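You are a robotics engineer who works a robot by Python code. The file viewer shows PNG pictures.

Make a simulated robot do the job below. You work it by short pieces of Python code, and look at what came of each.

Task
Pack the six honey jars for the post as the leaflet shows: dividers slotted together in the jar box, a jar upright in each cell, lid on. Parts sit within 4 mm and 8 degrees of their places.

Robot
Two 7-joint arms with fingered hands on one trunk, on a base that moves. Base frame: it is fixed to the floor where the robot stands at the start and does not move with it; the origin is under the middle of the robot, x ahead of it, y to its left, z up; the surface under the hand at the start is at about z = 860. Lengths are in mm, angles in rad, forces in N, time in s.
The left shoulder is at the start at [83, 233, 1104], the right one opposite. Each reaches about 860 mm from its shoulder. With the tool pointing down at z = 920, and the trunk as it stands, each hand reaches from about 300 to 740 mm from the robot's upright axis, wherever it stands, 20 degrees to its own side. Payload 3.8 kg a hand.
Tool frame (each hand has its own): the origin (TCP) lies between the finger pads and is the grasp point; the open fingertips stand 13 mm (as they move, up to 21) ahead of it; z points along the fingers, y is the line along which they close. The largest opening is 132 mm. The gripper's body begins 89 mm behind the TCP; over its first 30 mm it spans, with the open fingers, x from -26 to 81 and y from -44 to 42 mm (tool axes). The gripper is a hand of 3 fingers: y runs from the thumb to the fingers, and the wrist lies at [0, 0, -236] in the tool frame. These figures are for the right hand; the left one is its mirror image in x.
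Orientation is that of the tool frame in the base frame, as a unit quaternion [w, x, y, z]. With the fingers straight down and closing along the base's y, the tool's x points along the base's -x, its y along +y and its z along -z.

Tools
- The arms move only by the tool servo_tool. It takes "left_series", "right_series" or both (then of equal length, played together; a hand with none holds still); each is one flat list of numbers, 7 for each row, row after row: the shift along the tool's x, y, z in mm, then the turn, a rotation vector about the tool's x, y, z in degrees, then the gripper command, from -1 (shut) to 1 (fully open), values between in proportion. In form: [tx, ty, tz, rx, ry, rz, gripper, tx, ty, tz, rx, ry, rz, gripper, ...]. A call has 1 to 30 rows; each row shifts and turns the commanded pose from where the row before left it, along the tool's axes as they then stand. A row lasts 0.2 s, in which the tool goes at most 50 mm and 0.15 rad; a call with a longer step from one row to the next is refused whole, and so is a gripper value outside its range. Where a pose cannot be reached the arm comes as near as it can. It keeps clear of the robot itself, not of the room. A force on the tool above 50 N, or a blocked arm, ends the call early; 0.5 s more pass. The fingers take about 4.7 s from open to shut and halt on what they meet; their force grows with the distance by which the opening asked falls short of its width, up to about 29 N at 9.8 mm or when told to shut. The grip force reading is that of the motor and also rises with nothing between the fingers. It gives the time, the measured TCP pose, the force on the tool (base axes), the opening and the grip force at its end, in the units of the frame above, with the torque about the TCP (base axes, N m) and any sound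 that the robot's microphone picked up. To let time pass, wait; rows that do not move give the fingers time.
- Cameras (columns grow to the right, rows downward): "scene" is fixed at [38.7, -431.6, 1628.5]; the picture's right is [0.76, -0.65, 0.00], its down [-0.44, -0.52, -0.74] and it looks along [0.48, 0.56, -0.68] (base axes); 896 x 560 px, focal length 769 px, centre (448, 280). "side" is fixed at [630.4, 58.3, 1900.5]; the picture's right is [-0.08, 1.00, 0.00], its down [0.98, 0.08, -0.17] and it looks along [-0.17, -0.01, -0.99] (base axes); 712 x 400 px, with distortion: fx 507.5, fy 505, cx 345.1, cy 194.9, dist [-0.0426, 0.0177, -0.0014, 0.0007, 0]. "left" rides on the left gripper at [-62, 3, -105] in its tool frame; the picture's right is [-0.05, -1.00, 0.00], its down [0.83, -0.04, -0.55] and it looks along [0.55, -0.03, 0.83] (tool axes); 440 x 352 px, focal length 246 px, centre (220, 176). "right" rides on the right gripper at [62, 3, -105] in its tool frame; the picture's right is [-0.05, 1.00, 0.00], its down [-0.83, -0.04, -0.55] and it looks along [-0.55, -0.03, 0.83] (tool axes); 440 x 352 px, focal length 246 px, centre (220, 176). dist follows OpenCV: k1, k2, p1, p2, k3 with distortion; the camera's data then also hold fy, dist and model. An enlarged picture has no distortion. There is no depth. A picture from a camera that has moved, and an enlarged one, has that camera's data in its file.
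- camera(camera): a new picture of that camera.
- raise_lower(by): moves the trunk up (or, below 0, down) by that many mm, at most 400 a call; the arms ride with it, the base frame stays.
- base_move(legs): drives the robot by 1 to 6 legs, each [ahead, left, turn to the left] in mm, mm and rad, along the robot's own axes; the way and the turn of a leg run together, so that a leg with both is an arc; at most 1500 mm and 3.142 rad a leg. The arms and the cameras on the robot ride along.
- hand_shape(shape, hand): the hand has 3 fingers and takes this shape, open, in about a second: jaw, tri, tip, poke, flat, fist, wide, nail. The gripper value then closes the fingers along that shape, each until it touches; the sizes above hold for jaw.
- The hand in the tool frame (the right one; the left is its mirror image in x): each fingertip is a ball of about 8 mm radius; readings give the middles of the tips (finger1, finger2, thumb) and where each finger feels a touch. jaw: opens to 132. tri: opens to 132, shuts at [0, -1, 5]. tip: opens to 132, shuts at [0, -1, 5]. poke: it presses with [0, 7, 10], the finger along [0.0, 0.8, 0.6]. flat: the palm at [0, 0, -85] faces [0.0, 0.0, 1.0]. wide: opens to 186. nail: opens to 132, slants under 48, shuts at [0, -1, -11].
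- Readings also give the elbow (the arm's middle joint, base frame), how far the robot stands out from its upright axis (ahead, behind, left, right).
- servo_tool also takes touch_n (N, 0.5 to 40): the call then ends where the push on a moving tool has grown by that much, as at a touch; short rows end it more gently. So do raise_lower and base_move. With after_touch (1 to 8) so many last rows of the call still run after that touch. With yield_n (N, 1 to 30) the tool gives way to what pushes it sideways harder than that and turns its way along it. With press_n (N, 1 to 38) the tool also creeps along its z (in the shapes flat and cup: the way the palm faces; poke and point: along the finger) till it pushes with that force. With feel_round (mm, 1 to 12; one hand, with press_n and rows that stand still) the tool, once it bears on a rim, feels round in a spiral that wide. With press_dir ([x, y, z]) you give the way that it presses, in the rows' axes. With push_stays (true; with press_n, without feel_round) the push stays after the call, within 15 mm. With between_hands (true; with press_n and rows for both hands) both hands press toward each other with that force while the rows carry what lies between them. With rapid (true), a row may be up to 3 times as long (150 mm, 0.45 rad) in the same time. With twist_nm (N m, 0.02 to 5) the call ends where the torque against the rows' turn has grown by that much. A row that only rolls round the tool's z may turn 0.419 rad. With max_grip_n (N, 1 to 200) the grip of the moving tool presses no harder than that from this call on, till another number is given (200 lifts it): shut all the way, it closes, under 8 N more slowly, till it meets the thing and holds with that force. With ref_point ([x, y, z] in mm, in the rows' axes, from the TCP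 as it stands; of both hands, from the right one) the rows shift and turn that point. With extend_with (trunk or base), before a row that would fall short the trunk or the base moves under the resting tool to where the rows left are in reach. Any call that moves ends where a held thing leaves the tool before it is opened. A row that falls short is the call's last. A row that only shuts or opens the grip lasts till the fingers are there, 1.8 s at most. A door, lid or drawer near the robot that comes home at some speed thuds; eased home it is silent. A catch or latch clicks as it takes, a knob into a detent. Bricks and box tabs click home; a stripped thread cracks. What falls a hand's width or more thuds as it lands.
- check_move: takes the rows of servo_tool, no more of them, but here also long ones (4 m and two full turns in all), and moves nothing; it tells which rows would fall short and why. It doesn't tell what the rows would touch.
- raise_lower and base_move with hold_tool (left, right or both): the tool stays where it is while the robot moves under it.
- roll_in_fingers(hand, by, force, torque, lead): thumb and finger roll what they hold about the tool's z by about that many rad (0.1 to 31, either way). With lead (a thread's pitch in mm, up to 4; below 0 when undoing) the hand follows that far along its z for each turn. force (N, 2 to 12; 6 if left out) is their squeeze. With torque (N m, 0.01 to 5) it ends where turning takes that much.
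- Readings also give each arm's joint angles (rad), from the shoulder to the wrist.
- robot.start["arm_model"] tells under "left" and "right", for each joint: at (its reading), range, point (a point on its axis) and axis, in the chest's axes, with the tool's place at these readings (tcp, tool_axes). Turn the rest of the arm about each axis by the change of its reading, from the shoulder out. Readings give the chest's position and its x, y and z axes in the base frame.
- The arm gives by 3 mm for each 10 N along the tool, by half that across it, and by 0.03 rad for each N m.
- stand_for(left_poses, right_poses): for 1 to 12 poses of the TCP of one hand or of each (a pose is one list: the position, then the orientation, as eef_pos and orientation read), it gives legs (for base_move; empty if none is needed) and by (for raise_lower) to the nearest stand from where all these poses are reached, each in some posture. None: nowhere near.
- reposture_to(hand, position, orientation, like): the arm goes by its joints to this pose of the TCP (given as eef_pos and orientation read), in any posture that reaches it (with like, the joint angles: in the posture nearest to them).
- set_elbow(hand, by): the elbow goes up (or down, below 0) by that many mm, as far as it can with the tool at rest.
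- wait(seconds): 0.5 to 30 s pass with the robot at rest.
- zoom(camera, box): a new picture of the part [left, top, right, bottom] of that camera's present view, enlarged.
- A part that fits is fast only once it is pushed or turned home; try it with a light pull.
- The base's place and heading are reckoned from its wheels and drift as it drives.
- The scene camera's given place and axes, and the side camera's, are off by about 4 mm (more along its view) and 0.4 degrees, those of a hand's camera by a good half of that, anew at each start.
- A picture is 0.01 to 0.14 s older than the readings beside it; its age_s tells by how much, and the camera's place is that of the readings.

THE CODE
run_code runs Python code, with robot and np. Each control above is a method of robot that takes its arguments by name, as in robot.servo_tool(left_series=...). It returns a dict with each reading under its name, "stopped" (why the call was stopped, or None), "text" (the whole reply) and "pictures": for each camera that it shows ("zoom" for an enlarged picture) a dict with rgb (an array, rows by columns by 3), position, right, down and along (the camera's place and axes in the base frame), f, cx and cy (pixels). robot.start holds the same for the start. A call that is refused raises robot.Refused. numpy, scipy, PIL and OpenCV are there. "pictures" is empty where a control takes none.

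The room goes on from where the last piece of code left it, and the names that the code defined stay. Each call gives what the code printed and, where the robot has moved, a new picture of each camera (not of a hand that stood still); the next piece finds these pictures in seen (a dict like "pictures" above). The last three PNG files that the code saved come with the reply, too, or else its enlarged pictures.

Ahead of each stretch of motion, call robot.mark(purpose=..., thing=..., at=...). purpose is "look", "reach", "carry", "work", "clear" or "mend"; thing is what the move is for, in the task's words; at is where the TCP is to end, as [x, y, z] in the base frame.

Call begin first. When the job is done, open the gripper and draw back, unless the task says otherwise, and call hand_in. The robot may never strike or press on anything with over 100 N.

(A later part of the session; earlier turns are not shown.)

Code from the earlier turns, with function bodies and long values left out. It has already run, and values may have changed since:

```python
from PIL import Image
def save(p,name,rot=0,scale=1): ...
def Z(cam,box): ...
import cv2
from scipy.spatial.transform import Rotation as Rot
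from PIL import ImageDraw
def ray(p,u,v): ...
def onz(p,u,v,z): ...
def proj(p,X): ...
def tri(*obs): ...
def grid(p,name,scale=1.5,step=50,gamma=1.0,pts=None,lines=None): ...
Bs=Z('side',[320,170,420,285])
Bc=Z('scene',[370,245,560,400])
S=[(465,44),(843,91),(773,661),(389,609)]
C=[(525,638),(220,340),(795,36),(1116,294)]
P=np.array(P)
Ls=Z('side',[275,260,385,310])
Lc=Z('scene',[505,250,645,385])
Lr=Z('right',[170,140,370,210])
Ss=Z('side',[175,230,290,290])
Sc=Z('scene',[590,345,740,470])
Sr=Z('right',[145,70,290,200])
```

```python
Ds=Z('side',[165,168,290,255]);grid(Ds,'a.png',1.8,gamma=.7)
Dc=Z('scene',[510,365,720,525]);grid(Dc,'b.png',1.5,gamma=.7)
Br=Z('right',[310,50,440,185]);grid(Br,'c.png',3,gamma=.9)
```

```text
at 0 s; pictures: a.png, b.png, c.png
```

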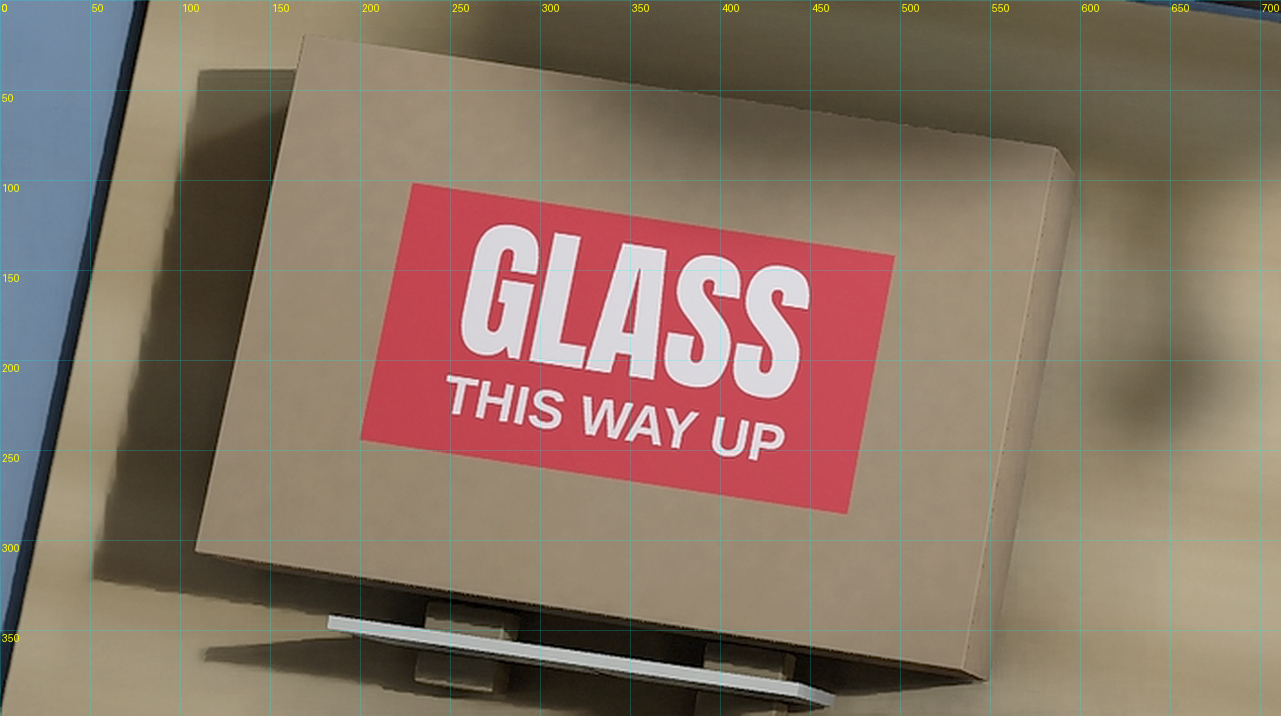

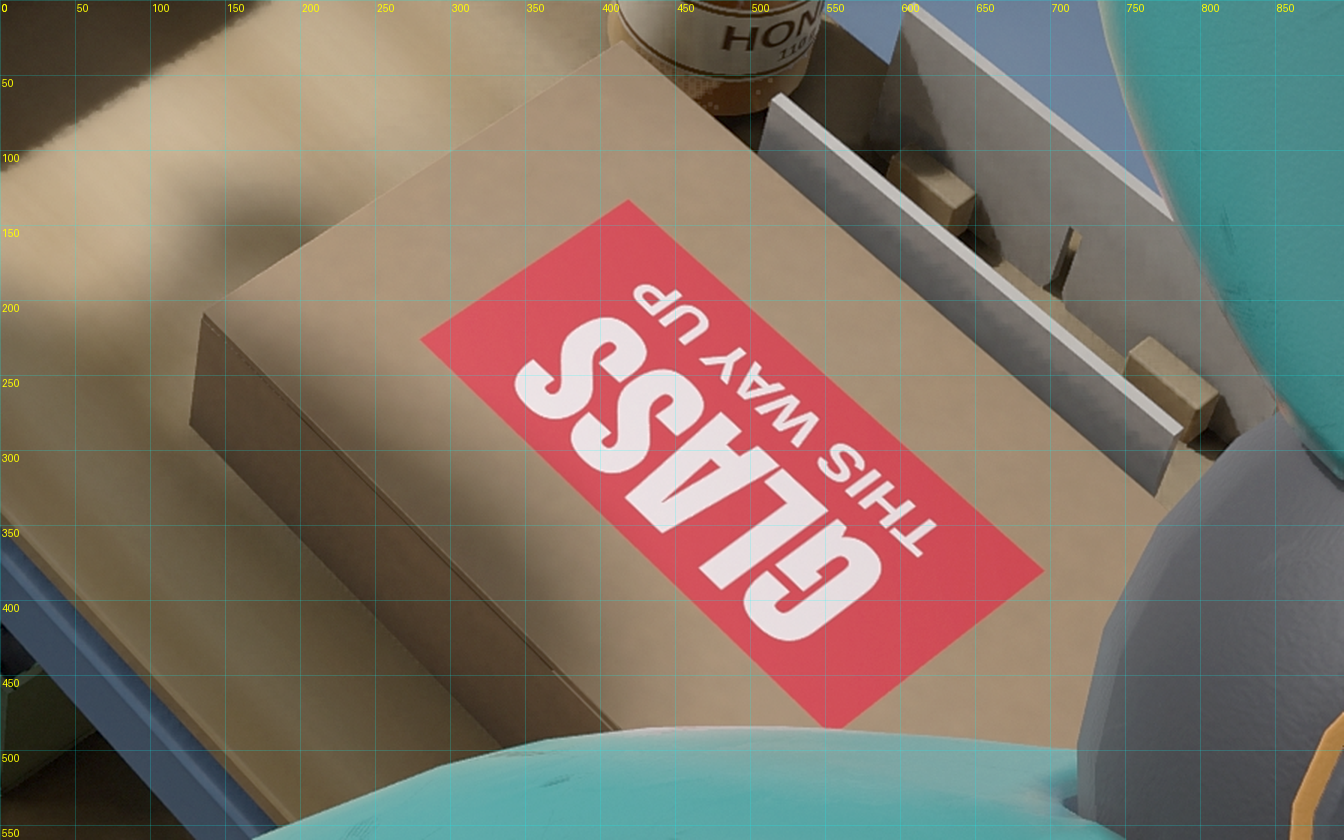

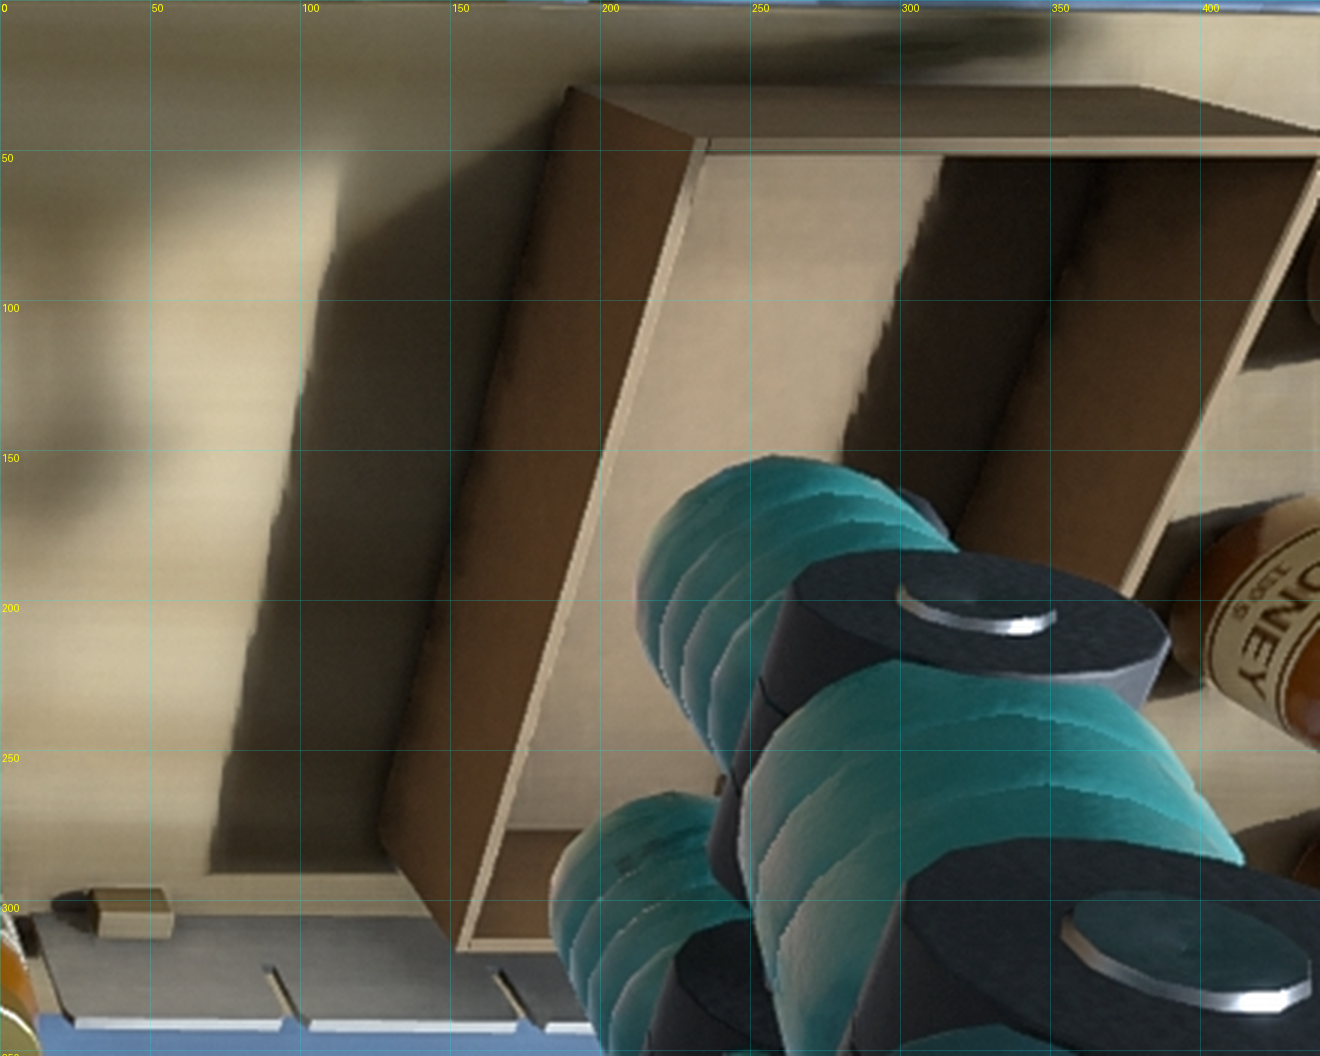

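```python
Js=Z('side',[395,185,530,325]);grid(Js,'a.png',1.8,gamma=.8)
Jc=Z('scene',[275,170,505,320]);grid(Jc,'b.png',1.5,gamma=.7)
Bl=Z('left',[140,0,440,100]);grid(Bl,'c.png',3,gamma=.9)
```

```text
at 0 s; pictures: a.png, b.png, c.png
```

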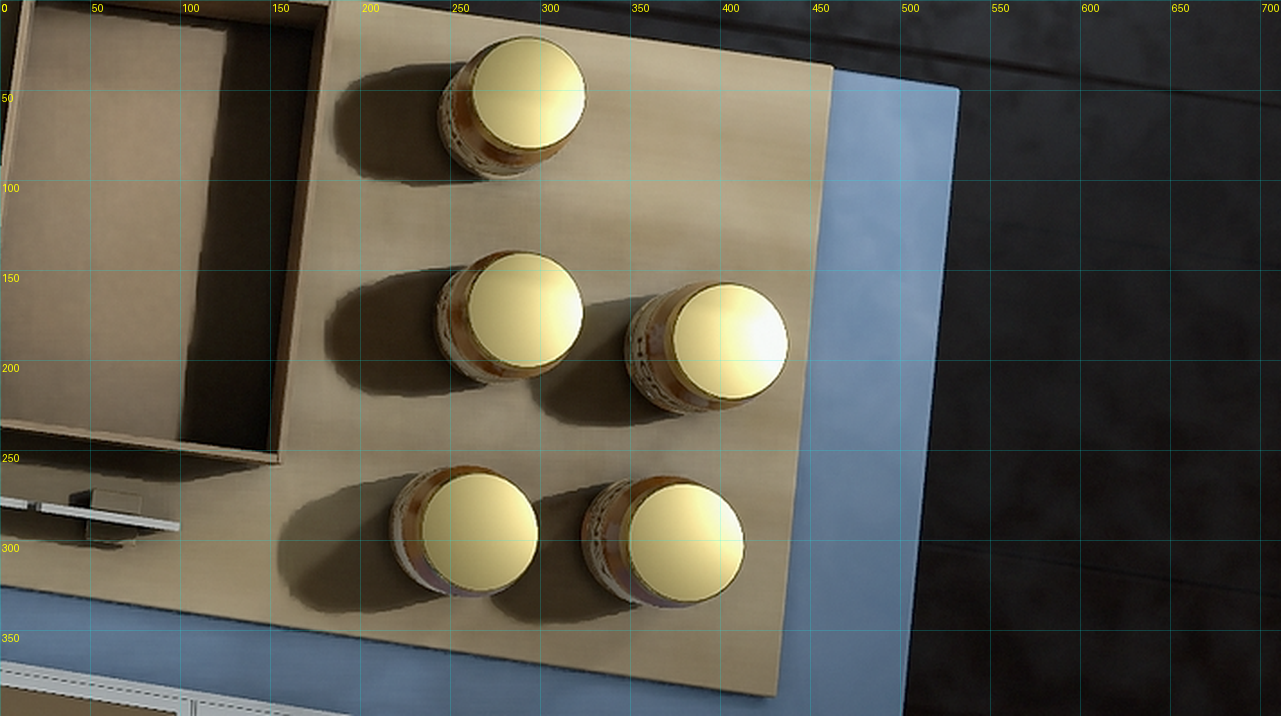

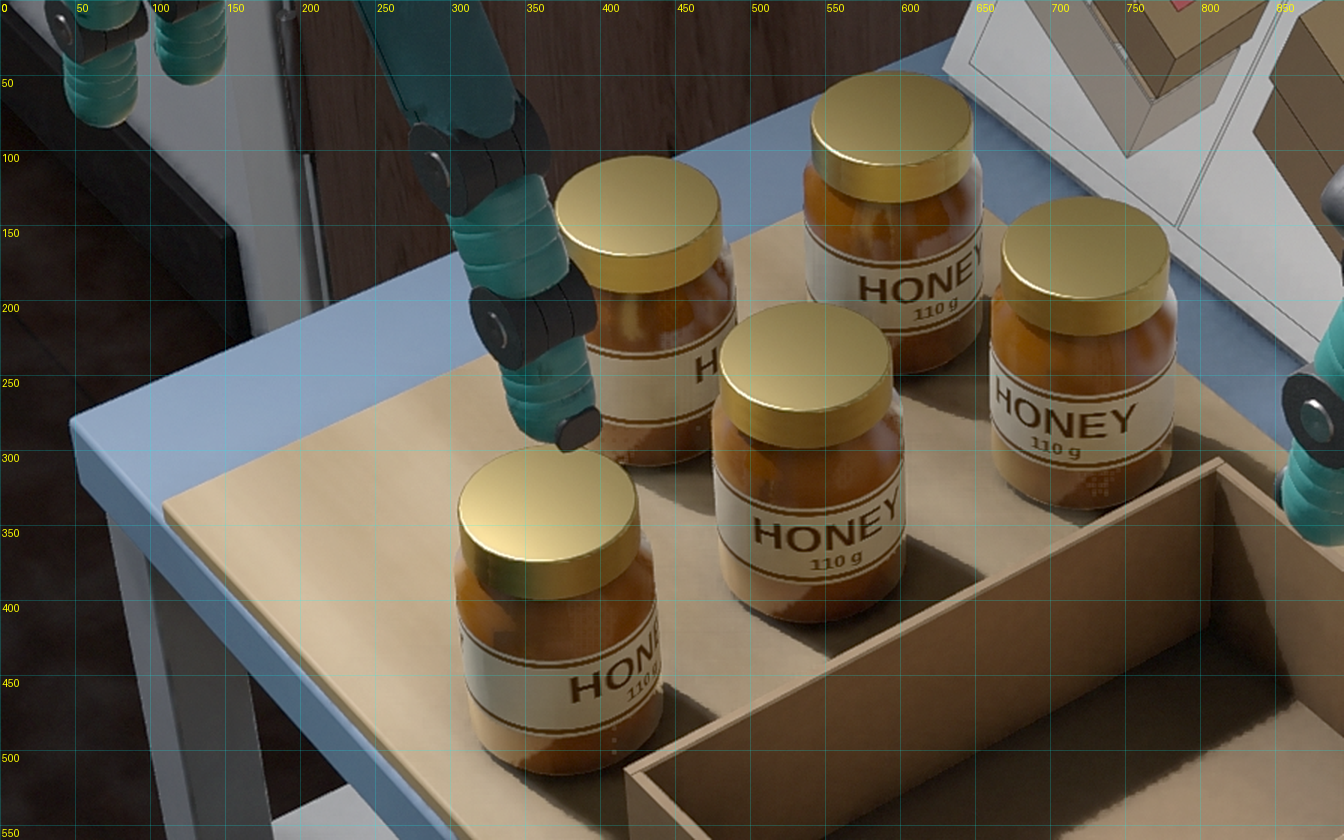

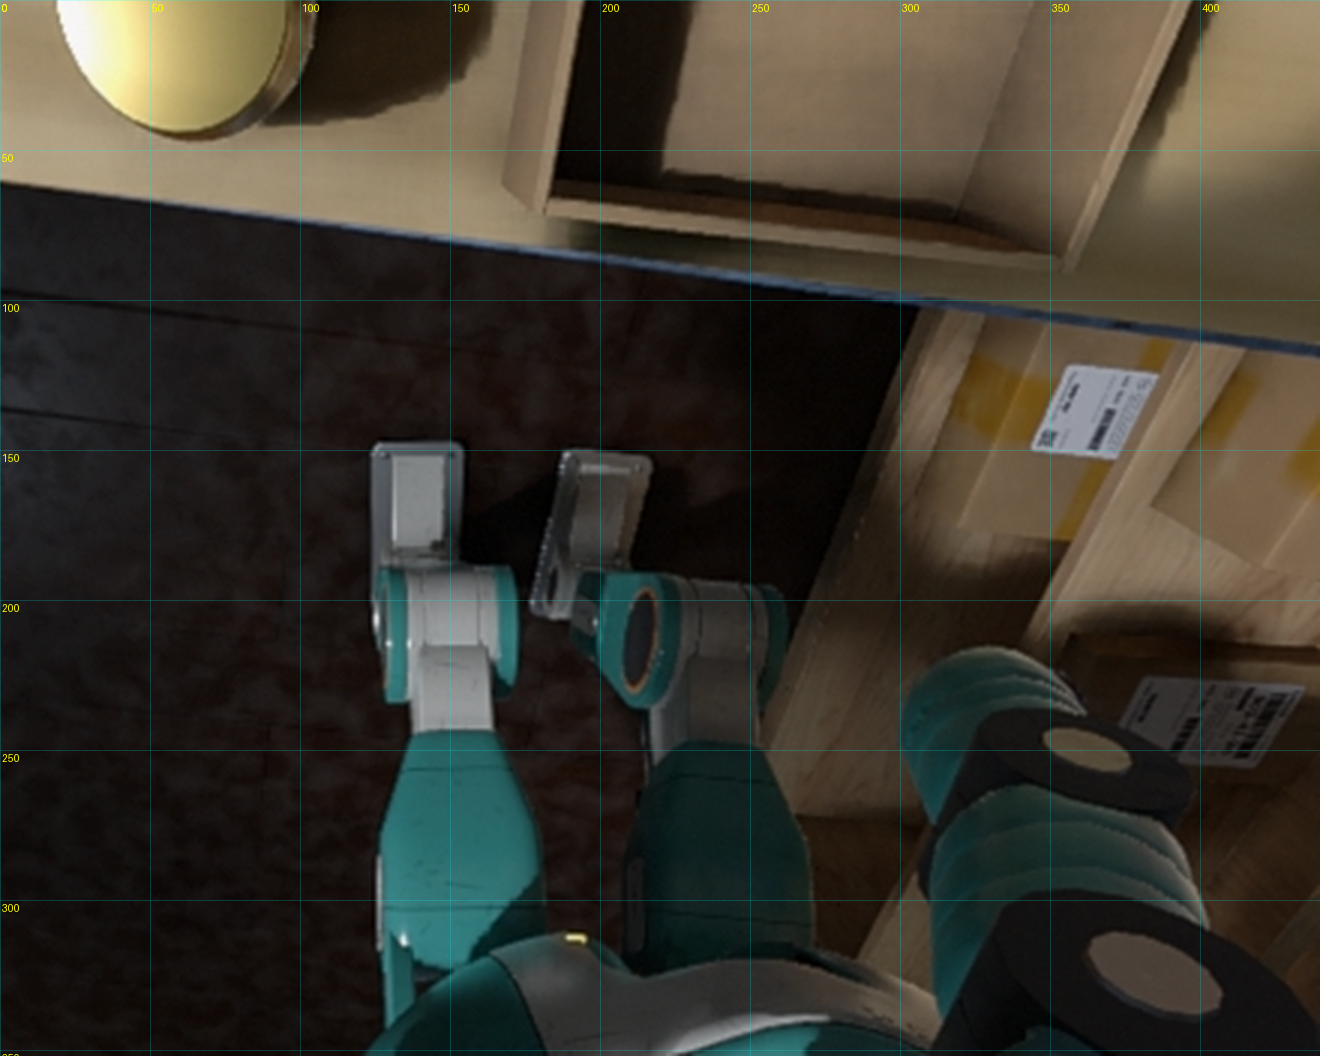

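```python
from scipy.optimize import least_squares
OBS=[]
def add(cam,p,sc,d,sig=1.0):
    for n,(u,v) in d.items(): OBS.append((cam,p,n,u/sc,v/sc,sig))
add('side',Bs,1.8,dict(bNR=(465,44),bNL=(843,91),bFL=(773,661),bFR=(389,609),j1=(1079,207),j2=(1074,473)))
add('scene',Bc,1.5,dict(bNR=(525,638),bNL=(220,340),bFL=(795,36),bFR=(1116,294),bNR0=(528,802),bNL0=(234,502),j1=(146,80)))
add('right',Br,3,dict(bNR=(695,138),bFR=(456,952),bNR0=(570,87),bNL0=(1140,86)))
add('left',Bl,3,dict(bNL=(533,212),bNR=(1073,272),bNL0=(503,183)))
add('side',Ls,1.8,dict(LR=(103,252),L1=(425,298),L2=(454,302),L3=(776,350),L4=(808,354),LL=(1126,400)))
add('scene',Lc,1.5,dict(LR=(875,510),L1=(700,369),L2=(673,347),L3=(509,216),L4=(485,195),LL=(331,74),bFR=(496,306)))
add('right',Lr,3,dict(LR=(731,566),L1=(906,568),L2=(930,569),L3=(1104,570),L4=(1128,571)))
add('side',Ss,1.8,dict(AR=(162,176),AL=(800,267),BR=(112,433),BL=(762,526),j6=(998,505),dFL=(1024,240),rFL=(868,29)))
add('scene',Sc,1.5,dict(AR=(984,686),AL=(470,258),BL=(641,142),dFL=(275,185),rFL=(280,390),rNL=(13,569)))
add('right',Sr,3,dict(AR=(361,767),AL=(856,772),BR=(375,927),BL=(844,931),j6=(1046,951),dNR=(121,118),dNL=(1091,139),dFL=(1016,717),dFR=(196,703),rNR=(311,291),rNL=(902,304),rFL=(878,587),rFR=(334,577),dNL0=(1058,88)))
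add('side',Ds,1.8,dict(dNR=(305,34),dNL=(1056,148),dFL=(962,669),dFR=(195,551),rNR=(413,183),rNL=(895,256),rFL=(847,514),rFR=(360,439)))
add('scene',Dc,1.5,dict(dNL=(203,314),dFL=(625,40),rNL=(420,340),rFL=(628,199),rFR=(1044,571),dNL0=(190,425)))
add('side',Js,1.8,dict(j1=(529,93),j2=(525,310),j3=(730,341),j4=(480,532),j5=(686,543),matNL=(833,66),tabNL=(960,88)))
add('scene',Jc,1.5,dict(j1=(548,503),j2=(806,356),j3=(638,206),j4=(1085,247),j5=(892,118),matNL=(163,502),tabNL=(69,420)))
def corr(p,c):
    q=dict(p);M=np.array([p['right'],p['down'],p['along']]).T
    U,_,Vt=np.linalg.svd(M);M=U@Vt
    M2=M@Rot.from_rotvec(np.radians(c[3:6])).as_matrix()
    q['position']=np.array(p['position'])+M@c[:3]
    q['right'],q['down'],q['along']=M2.T
    return q
CAMS=['side','scene','right','left']
SIG={'side':[3,3,5,.3,.3,.3],'scene':[3,3,5,.3,.3,.3],'right':[1.7,1.7,2.5,.2,.2,.2],'left':[1.7,1.7,2.5,.2,.2,.2]}
LEVEL=[['bNR','bNL','bFL','bFR'],['LR','L1','L2','L3','L4','LL','AR','AL','BR','BL'],['j1','j2','j3','j4','j5','j6'],['dNR','dNL','dFL','dFR','rNR','rNL','rFL','rFR'],['bNR0','bNL0','dNL0','matNL']]
VERT=[('bNR','bNR0'),('bNL','bNL0'),('dNL','dNL0')]
KNOWN={}
def BA(verbose=True):
    names=sorted({o[2] for o in OBS if sum(1 for q in OBS if q[2]==o[2])>=2 or o[2] in KNOWN})
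    X0=np.array([KNOWN[n][0] if n in KNOWN else tri(*[(o[1],o[3],o[4]) for o in OBS if o[2]==n])[0] for n in names])
    ix={n:i for i,n in enumerate(names)}
    ob=[o for o in OBS if o[2] in ix]
    def res(x):
        C={c:x[6*i:6*i+6] for i,c in enumerate(CAMS)};X=x[24:].reshape(-1,3);r=[];cache={}
        for cam,p,n,u,v,s in ob:
            if id(p) not in cache: cache[id(p)]=corr(p,C[cam])
            q=cache[id(p)]
            dist=(X[ix[n]]-q['position'])@q['along']
            r+=list((proj(q,X[ix[n]])-[u,v])/q['f']*dist/(0.4*s))
        for c in CAMS: r+=list(C[c]/SIG[c])
        for g in LEVEL:
            z=np.array([X[ix[n],2] for n in g if n in ix]);r+=list((z-z.mean())/0.3)
        for a,b in VERT: r+=list((X[ix[a],:2]-X[ix[b],:2])/0.3)
        for n,(K,s) in KNOWN.items():
            if n in ix: r+=list((X[ix[n]]-K)/s)
        return np.array(r)
    s=least_squares(res,np.r_[np.zeros(24),X0.ravel()],loss='soft_l1',f_scale=2)
    C={c:s.x[6*i:6*i+6] for i,c in enumerate(CAMS)};X={n:s.x[24:].reshape(-1,3)[ix[n]] for n in names}
    cov=np.linalg.inv(s.jac.T@s.jac);sd=np.sqrt(np.diag(cov))
    if verbose:
        with np.printoptions(precision=2):
            for c in CAMS: print(c,C[c])
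        r=s.fun[:2*len(ob)].reshape(-1,2)*0.4
        print('rms',np.sqrt((r**2).mean()),[(o[0],o[2],q) for o,q in zip(ob,r) if np.abs(q).max()>0.9])
        for n in names: print(n,X[n],sd[24:].reshape(-1,3)[ix[n]])
    return C,X
CC,XX=BA()
```

```text
side [-0.69 -1.2   0.03  0.15  0.08  0.12]
scene [-0.36  1.57 -4.92 -0.24  0.1   0.23]
right [ 1.79  1.84  1.55 -0.18  0.18 -0.1 ]
left [ 0.75  0.59  1.96 -0.08 -0.03  0.08]
rms 0.25079163633029755 [('side', 'L1', array([-1.6,  0.1])), ('side', 'L3', array([-1.2,  0.1]))]
AL [ 585.  -135.7  918.1] [1.7 1.6 2.6]
AR [ 577.9 -248.7  918.1] [1.8 1.9 2.6]
BL [ 629.9 -138.2  917.9] [1.8 1.6 2.6]
BR [ 622.9 -251.7  918.1] [1.9 1.9 2.6]
L1 [628.3  -7.8 917.8] [1.8 1.5 2.6]
L2 [628.5  -1.1 918.2] [1.8 1.5 2.6]
L3 [632.1  50.8 917.8] [1.8 1.5 2.6]
L4 [632.3  57.5 918.2] [1.8 1.5 2.6]
LL [635.6 109.3 917.9] [1.9 1.6 2.6]
LR [624.8 -59.6 918.1] [1.8 1.5 2.6]
bFL [608.9 145.9 926.9] [1.8 1.7 2.5]
bFR [602.6  26.6 926.8] [1.8 1.5 2.5]
bNL [429.6 155.9 926.7] [1.6 1.5 2.5]
bNL0 [429.7 155.9 869.5] [1.6 1.6 2.8]
bNR [423.8  35.8 926.8] [1.5 1.4 2.5]
bNR0 [423.8  36.  869.6] [1.5 1.4 2.8]
dFL [576.8 -98.8 911.2] [1.7 1.5 2.6]
dFR [ 563.2 -285.2  911.2] [1.8 2.  2.6]
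dNL [448.5 -89.6 911.1] [1.5 1.5 2.6]
dNL0 [448.5 -89.5 869.4] [1.5 1.5 2.8]
dNR [ 435.1 -275.9  911.2] [1.6 2.  2.6]
j1 [463.4 229.8 940.3] [1.6 1.7 2.5]
j2 [545.6 232.2 940.3] [1.7 1.8 2.5]
j3 [551.1 309.1 940.3] [1.8 2.  2.5]
j4 [628.5 219.5 940.3] [1.9 1.8 2.5]
j5 [626.5 295.4 940.3] [2.  2.  2.5]
j6 [622.7 -93.7 940.1] [1.8 1.5 2.5]
matNL [429.9 365.9 869.4] [1.8 2.3 2.8]
rFL [ 542.  -130.1  911.3] [1.6 1.6 2.6]
rFR [ 533.3 -249.2  911.3] [1.7 1.9 2.6]
rNL [ 478.8 -125.6  911.3] [1.5 1.5 2.6]
rNR [ 470.1 -244.6  911.3] [1.6 1.9 2.6]
tabNL [433.4 421.  860.6] [1.9 2.5 2.9]
at 0 s; pictures: none, as the robot has not moved
```

```python
def ZA(cam,X,w):
    # zoom on world point X with half-width w px of the plain picture
    p=LAST[cam];u,v=proj(corr(p,CC[cam]),X);H,W=p['rgb'].shape[:2]
    h=w*H/W
    u=min(max(u,w),W-w);v=min(max(v,h),H-h)
    z=Z(cam,[int(round(u-w)),int(round(v-h)),int(round(u+w)),int(round(v+h))]);z['cam']=cam
    return z
LAST=dict(robot.start['pictures'])
def C_(p,cam=None): return corr(p,CC[cam or p['cam']])
def rect(q,O,ex,ey,rx,ry,res=0.1):
    a=np.arange(rx[0],rx[1],res)+res/2;b=np.arange(ry[0],ry[1],res)+res/2
    G=np.array(O)+a[None,:,None]*np.array(ex)+b[:,None,None]*np.array(ey)
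    uv=proj(q,G).astype(np.float32)-0.5
    return cv2.remap(q['rgb'].astype(np.uint8),uv[...,0],uv[...,1],cv2.INTER_CUBIC)
def rectim(q,O,ex,ey,rx,ry,res=0.1,step=10,gamma=.7):
    im=rect(q,O,ex,ey,rx,ry,res);im=(255*(im/255.)**gamma).astype(np.uint8)
    im=Image.fromarray(im);d=ImageDraw.Draw(im,'RGBA')
    for a in np.arange(np.ceil(rx[0]/step)*step,rx[1],step):
        u=(a-rx[0])/res;d.line([(u,0),(u,im.height)],fill=(0,255,255,45));d.text((u+2,2),'%g'%a,fill=(255,255,0,255))
    for b in np.arange(np.ceil(ry[0]/step)*step,ry[1],step):
        v=(b-ry[0])/res;d.line([(0,v),(im.width,v)],fill=(0,255,255,45));d.text((2,v+2),'%g'%b,fill=(255,255,0,255))
    return im
def profile(q,O,en,et,rn,rt,res=0.05):
    im=rect(q,O,en,et,rn,rt,res).astype(float).mean(2).mean(0)
    a=np.arange(rn[0],rn[1],res)+res/2
    from scipy.ndimage import gaussian_filter1d
    from scipy.signal import find_peaks
    g=gaussian_filter1d(im,0.15/res,order=1)/res
    pk,_=find_peaks(np.abs(g),height=max(6,0.12*np.abs(g).max()))
    return [(round(float(a[i]),2),int(g[i])) for i in pk]
def unit(v): v=np.array(v,float);return v/np.linalg.norm(v)
ez=np.array([0,0,1.])
bc=np.mean([XX[n] for n in LEVEL[0]],0)
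bx=unit((XX['bFL']+XX['bFR']-XX['bNL']-XX['bNR'])*[1,1,0]);by=np.cross(ez,bx)
print(bc,np.degrees(np.arctan2(bx[1],bx[0])))
for nm,en,et,h in [('far',bx,by,88),('near',-bx,by,88),('left',by,bx,58.5),('right',-by,bx,58.5)]:
    for t in (-35,35):
        q=C_(ZA('side',bc+en*h+et*t,50))
        print(nm,t,profile(q,bc,en,et,(h-6,h+6),(t-12,t+12)))
lc=(XX['LL']+XX['LR'])/2;lx=unit((XX['LL']-XX['LR'])*[1,1,0]);ln=np.cross(lx,ez)
q=C_(ZA('side',lc,55));print('long thick',profile(q,lc,ln,lx,(-5,5),(-20,20)),'len',profile(q,lc,lx,ln,(-95,95),(-.8,.8)))
q=C_(ZA('scene',lc-[0,0,24],110));rectim(q,lc-ln*1.5,-lx,-ez,(-95,95),(-10,60),0.14).save('a.png')
sc_=(XX['BL']+XX['BR'])/2;sx=unit((XX['BL']-XX['BR'])*[1,1,0]);sn=np.cross(sx,ez)
q=C_(ZA('side',sc_,55));print('short thick',profile(q,sc_,sn,sx,(-5,5),(-20,20)),'len',profile(q,sc_,sx,sn,(-65,65),(-.8,.8)))
q=C_(ZA('scene',sc_-[0,0,24],80));rectim(q,sc_-sn*1.5,-sx,-ez,(-65,65),(-10,60),0.1,gamma=.5).save('b.png')
q=C_(ZA('right',sc_-[0,0,24],36));rectim(q,sc_-sn*1.5,-sx,-ez,(-65,65),(-10,60),0.1,gamma=.8).save('c.png')
```

```text
[516.2  91.1 926.8] -3.063166513725781
far -35 [(86.97, 58), (90.07, -185)]
far 35 [(86.72, 195), (89.82, -148), (91.17, -47)]
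near -35 [(86.27, 44), (87.07, 22), (89.52, 15), (91.27, -15), (92.82, -80)]
near 35 [(86.47, 150), (87.27, 35), (89.67, -70), (90.92, 56), (91.52, -133)]
left -35 [(53.32, 22), (57.52, 64), (58.27, 120)]
left 35 [(53.47, 24), (57.72, 48), (58.42, 107), (60.87, -16)]
right -35 [(56.92, 53), (57.57, -32), (60.07, -236)]
right 35 [(56.82, 48), (57.42, -26), (59.92, -210)]
long thick [(-1.48, 170), (1.07, 36), (1.62, -289)] len [(-92.88, 99), (-92.23, -161), (-91.73, 125), (-90.88, -81), (-90.08, -36), (-88.38, -66), (-86.18, -82), (-84.68, 256), (-84.18, -32), (-31.28, -113), (-27.88, 47), (-26.13, 157), (27.22, -161), (30.72, 88), (32.72, 180), (85.42, -120)]
short thick [(-1.63, 155), (0.92, 36), (1.52, -292)] len [(-56.93, 86), (56.42, -90), (57.07, 31), (57.72, -153)]
at 0 s; pictures: a.png, b.png, c.png
```

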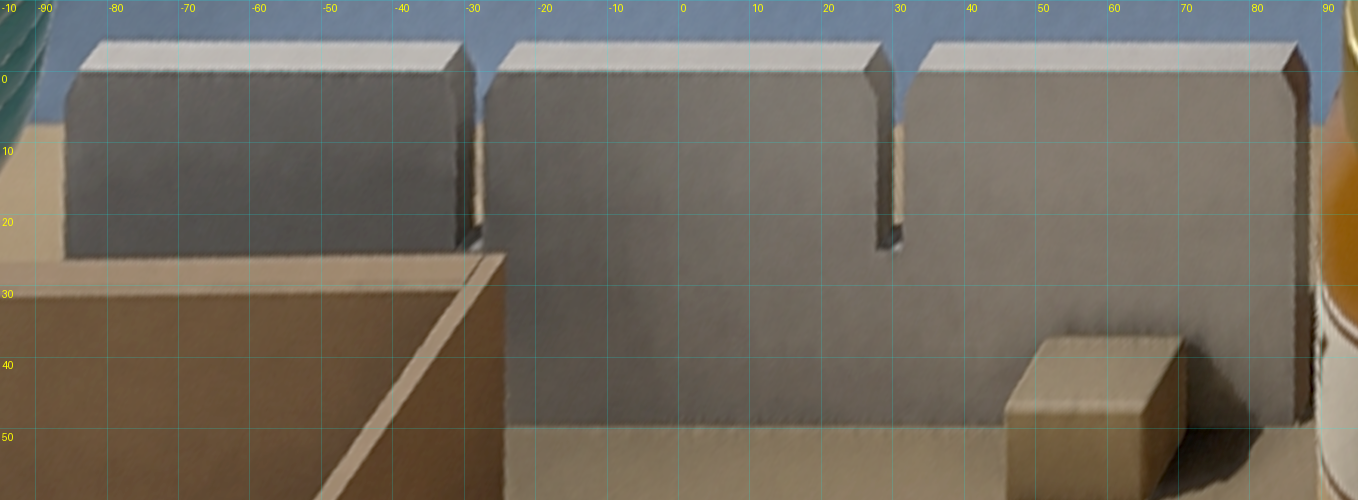

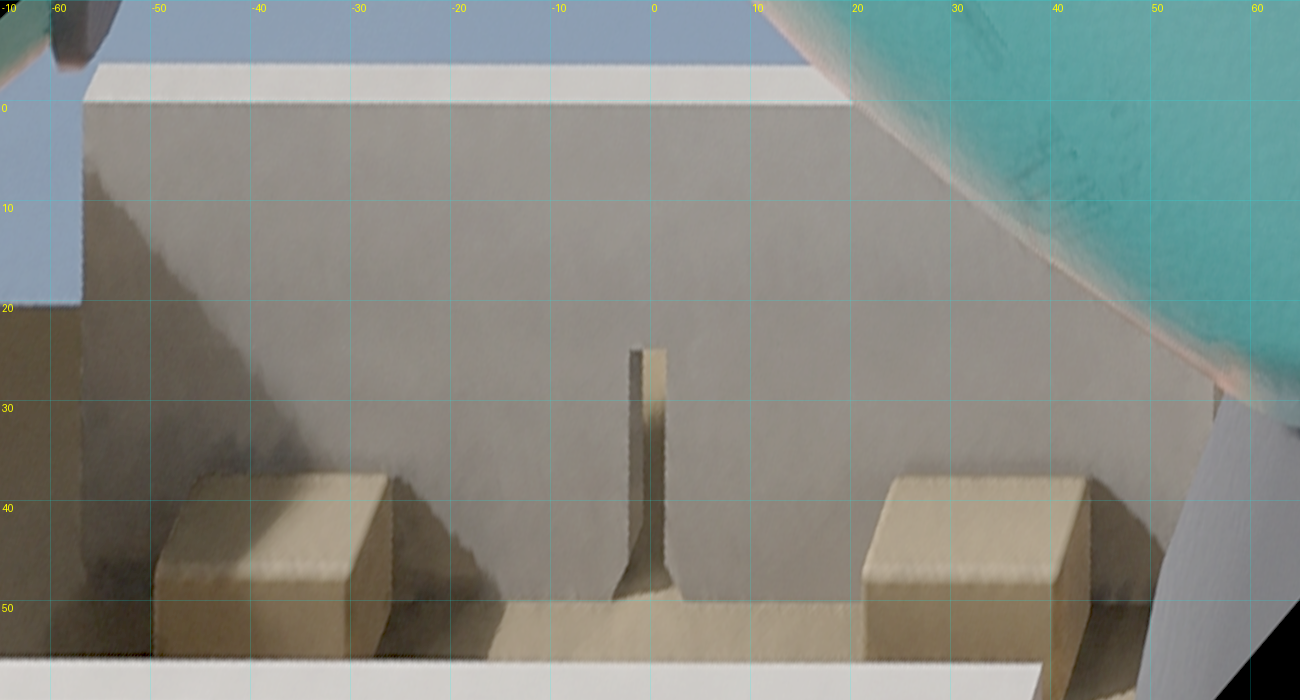

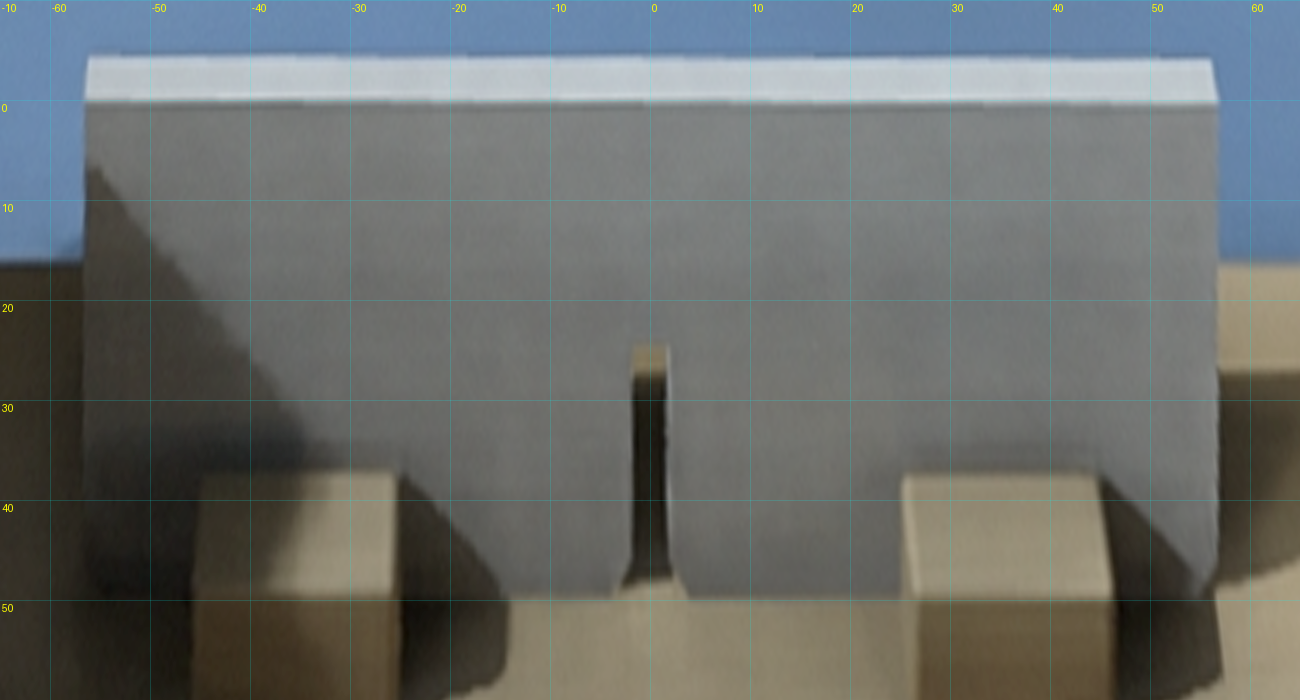

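```python
ST=dict(robot.start)
R0=Rot.from_quat([0,1,0,0])
def RY(psi): return Rot.from_euler('z',psi,degrees=True)*R0
def pose(h,st=None):
    st=st or ST;w,x,y,z=st[h+'_orientation'];return np.array(st[h+'_eef_pos'],float),Rot.from_quat([x,y,z,w])
def eul(R): return (R*R0.inv()).as_euler('zyx',degrees=True)
def gv(w,full=132): return float(np.clip(w/(full/2)-1,-1,1))
GR={'left':1.0,'right':1.0}
def curve(pts,blend):
    pts=[np.array(p,float) for p in pts];out=[pts[0]]
    for i in range(1,len(pts)-1):
        a,b,c=pts[i-1:i+2];la=np.linalg.norm(b-a);lb=np.linalg.norm(c-b)
        r1=min(blend,la*(0.95 if i==1 else .5));r2=min(blend,lb*(0.95 if i==len(pts)-2 else .5))
        p=b+(a-b)/la*r1;q=b+(c-b)/lb*r2
        for t in np.linspace(0,1,15): out.append((1-t)**2*p+2*t*(1-t)*b+t*t*q)
    out.append(pts[-1]);out=np.array(out)
    s=np.r_[0,np.cumsum(np.linalg.norm(np.diff(out,axis=0),axis=1))]
    return out,s
def plan(h,pts,R=None,g=None,n=None,v=30,blend=40,rwin=(0,1),gfrom=0.0,start=None):
    p0,Ra=start or pose(h);R=R or Ra
    if g is None: g=GR[h]
    c,s=curve([p0]+list(pts),blend);L=s[-1]
    rv=(Ra.inv()*R).as_rotvec();ang=np.linalg.norm(rv)
    def mk(n):
        t=np.arange(1,n+1)/n;f=0.35*t+0.65*(3*t*t-2*t**3) if n>2 else t
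        rows=[];p,Rp=p0,Ra
        for k in f:
            q=np.array([np.interp(k*L,s,c[:,j]) for j in range(3)])
            kr=np.clip((k-rwin[0])/(rwin[1]-rwin[0]),0,1)
            Rq=Ra*Rot.from_rotvec(rv*kr)
            rows.append(np.r_[Rp.inv().apply(q-p),np.degrees((Rp.inv()*Rq).as_rotvec()),g if k>=gfrom else GR[h]]);p,Rp=q,Rq
        return np.array(rows)
    if n: return mk(n)
    for n in range(1,60):
        r=mk(n)
        if np.linalg.norm(r[:,:3],axis=1).max()<=v and np.linalg.norm(r[:,3:6],axis=1).max()<=8.4: return r
def show(h):
    p,R=pose(h)
    with np.printoptions(precision=2):
        print(h,p,'ypr',eul(R),'F',ST[h+'_force'],'T',ST[h+'_torque'],'w',ST[h+'_grip_width'],'gf',ST[h+'_gripper_force'],ST[h+'_fingertips'])
def upd(r):
    for k,v in r.items():
        if k!='pictures': ST[k]=v
    for k,p in r['pictures'].items():
        if k in CAMS: LAST[k]=p
    return r
def run(left=None,right=None,**kw):
    a={}
    if left is not None: a['left_series']=[float(x) for x in np.array(left).ravel()]
    if right is not None: a['right_series']=[float(x) for x in np.array(right).ravel()]
    r=upd(robot.servo_tool(**a,**kw))
    print('t',r['time'],'stopped',r['stopped'],{k:v for k,v in r.items() if k not in robot.start})
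    for h,s in (('left',left),('right',right)):
        if s is not None: GR[h]=float(np.array(s).ravel()[-1]);show(h)
    return r
def chk(left=None,right=None):
    a={}
    if left is not None: a['left_series']=[float(x) for x in np.array(left).ravel()]
    if right is not None: a['right_series']=[float(x) for x in np.array(right).ravel()]
    print(robot.check_move(**a)['text'])
def longrows(h,poses):
    p,Rp=pose(h);rows=[]
    for q,Rq in poses:
        q=np.array(q,float);rows.append(np.r_[Rp.inv().apply(q-p),np.degrees((Rp.inv()*Rq).as_rotvec()),GR[h]]);p,Rp=q,Rq
    return np.array(rows)
def snap(cam):
    p=robot.camera(camera=cam)['pictures'][cam];p['cam']=cam;LAST[cam]=p;return p
chk(left=longrows('left',[([627,-25,985],RY(-93.7)),([627,-25,908],RY(-93.7)),([627,-25,985],RY(-93.7)),([566,88,985],RY(-3)),([566,88,911],RY(-3)),([566,88,1000],RY(-3))]))
chk(right=longrows('right',[([626,-195,1000],RY(86.5)),([626,-195,908],RY(86.5)),([626,-195,1000],RY(86.5)),([545,90,1000],RY(87)),([545,90,911],RY(87)),([487,92,1000],RY(87)),([487,92,911],RY(87))]))
q=C_(LAST['side'],'side');q2=C_(LAST['scene'],'scene')
print('leaflet base',onz(q,295,310,862),onz(q,505,341,862))
o,d=ray(q2,516,12)
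for y in (370,380): print(o+d*(y-o[1])/d[1])
```

```text
every row is in reach
left fingertips at the last pose, as now bent (base frame): [[583.0, 162.0, 996.0], [559.0, 163.0, 996.0], [563.0, 14.0, 997.0]]
every row is in reach
right fingertips at the last pose, as now bent (base frame): [[413.0, 83.0, 906.0], [414.0, 107.0, 906.0], [563.0, 87.0, 907.0]]
leaflet base [690.4 -37.3 862. ] [718.8 385.2 862. ]
[ 867.   370.  1124.2]
[ 877.3  380.  1118. ]
at 0 s; pictures: scene, side
```

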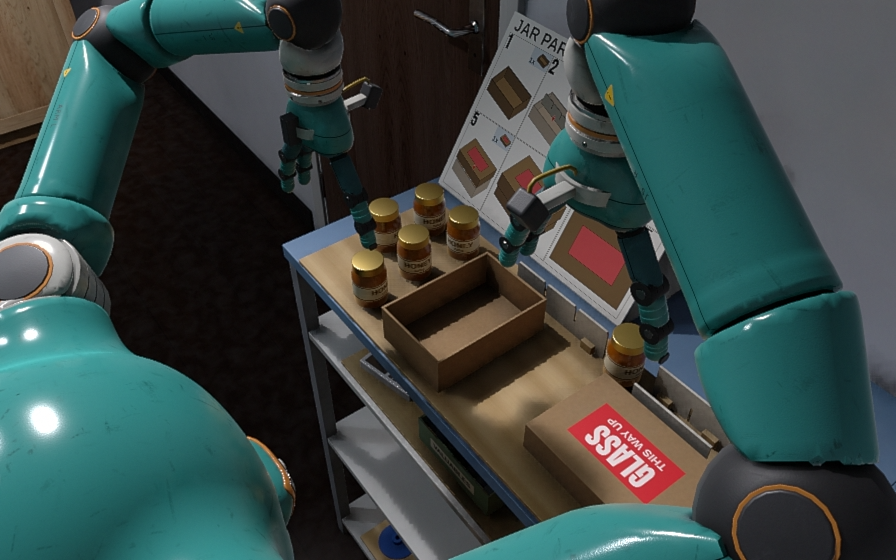

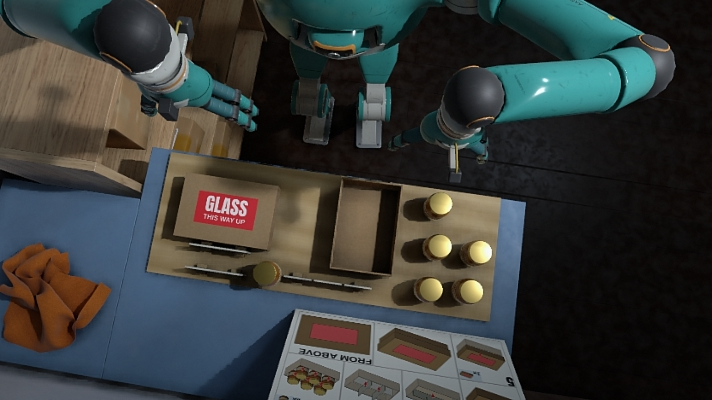

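```python
psiL=np.degrees(np.arctan2(lx[1],lx[0]))-180
gL=lc-lx*50;print(gL,psiL)
robot.mark(purpose='reach',thing='long divider',at=[float(gL[0]),float(gL[1]),908.0])
r=run(left=plan('left',[[gL[0],gL[1],1020],[gL[0],gL[1],952]],RY(psiL),gv(26),n=20,rwin=(0,.85),blend=60))
print(r['text'])
```

```text
[627. -25. 918.] -93.65088840288328
t 4.5 stopped None {"left joints allow a turn about the tool's z of": [0.524, -5.411]}
left [628.5 -23.1 953.4] ypr [-93.73  -0.08   0.08] F [0.7, 0.1, 0.7] T [-0.02, 0.02, 0.03] w 27.9 gf 0.0 [[-11.2, 21.0, 5.1], [11.8, 21.3, 4.6], [-0.2, -22.1, 4.3]]
time: 4.5
left_eef_pos: [628.5, -23.1, 953.4]
left_orientation: [0.0, 0.73, 0.684, 0.001]
left_force: [0.7, 0.1, 0.7]
left_torque: [-0.02, 0.02, 0.03]
left_grip_width: 27.9
left_gripper_force: 0.0
left_shape: jaw
left_fingertips: [[-11.2, 21.0, 5.1], [11.8, 21.3, 4.6], [-0.2, -22.1, 4.3]]
left_joint angles: [2.166, 0.323, -1.293, 0.607, -1.496, 1.693, -2.447]
left_elbow: [394.9, 157.3, 1150.8]
right_eef_pos: [404.7, -170.3, 1204.3]
right_orientation: [-0.001, 0.0, 1.0, 0.001]
right_force: [0.1, -0.6, 1.1]
right_torque: [0.02, 0.0, -0.04]
right_grip_width: 131.8
right_gripper_force: 0.0
right_shape: jaw
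right_fingertips: [[11.8, 74.2, 5.1], [-11.8, 73.5, 4.2], [0.1, -75.0, 3.5]]
right_joint angles: [2.602, 1.216, -1.3, 1.639, -0.897, 2.009, 2.742]
right_elbow: [285.7, -405.0, 1300.2]
left joints allow a turn about the tool's z of: [0.524, -5.411]
trunk travel left (down, up): [-391.0, 90.0]
robot x, y, heading: [-1.8, 2.0, 0.0]
stands out: [690.0, 280.0, 307.0, 471.0]
chest position: [36.4, -0.5, 1091.7]
chest axes: [[0.9073, 0.0, -0.4206], [0.0, 1.0, 0.0], [0.4206, 0.0, 0.9073]]
at 4 s; pictures: scene, left, side
```

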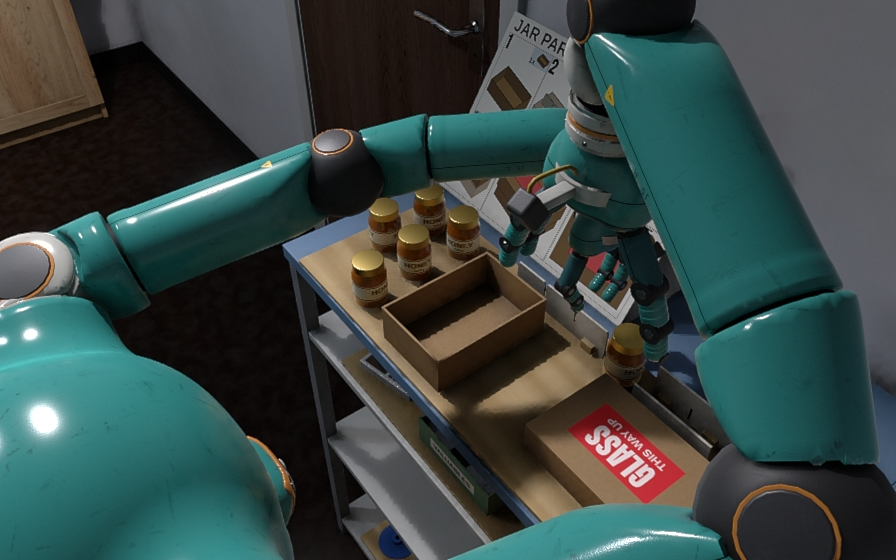

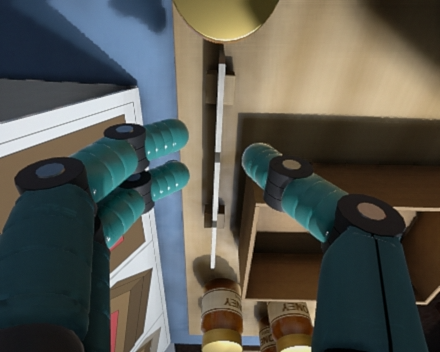

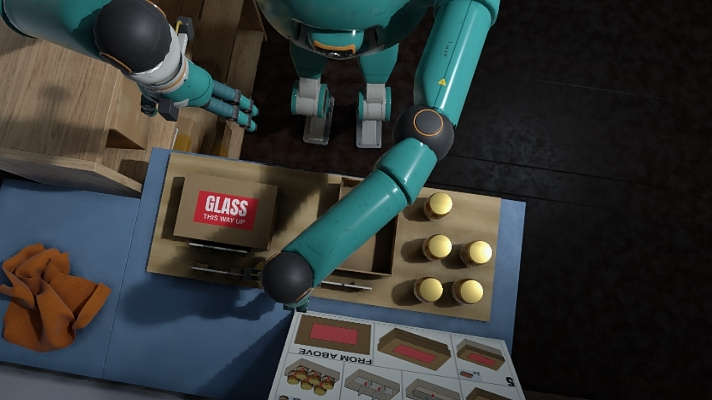

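```python
for c in seen: LAST[c]=seen[c]
def ZB(cam,box):
    z=Z(cam,box);z['cam']=cam;return z
H1=ZB('left',[130,45,310,190]);grid(C_(H1),'a.png',3,pts=list(XX.values()),gamma=.85)
H2=ZB('left',[170,180,440,352]);grid(C_(H2),'b.png',3,pts=list(XX.values()),gamma=.7)
H3=ZB('scene',[520,220,670,330]);grid(C_(H3),'c.png',1.5,pts=[pose('left')[0]+pose('left')[1].apply(t) for t in ST['left_fingertips']],gamma=.7)
```

```text
at 4 s; pictures: a.png, b.png, c.png
```

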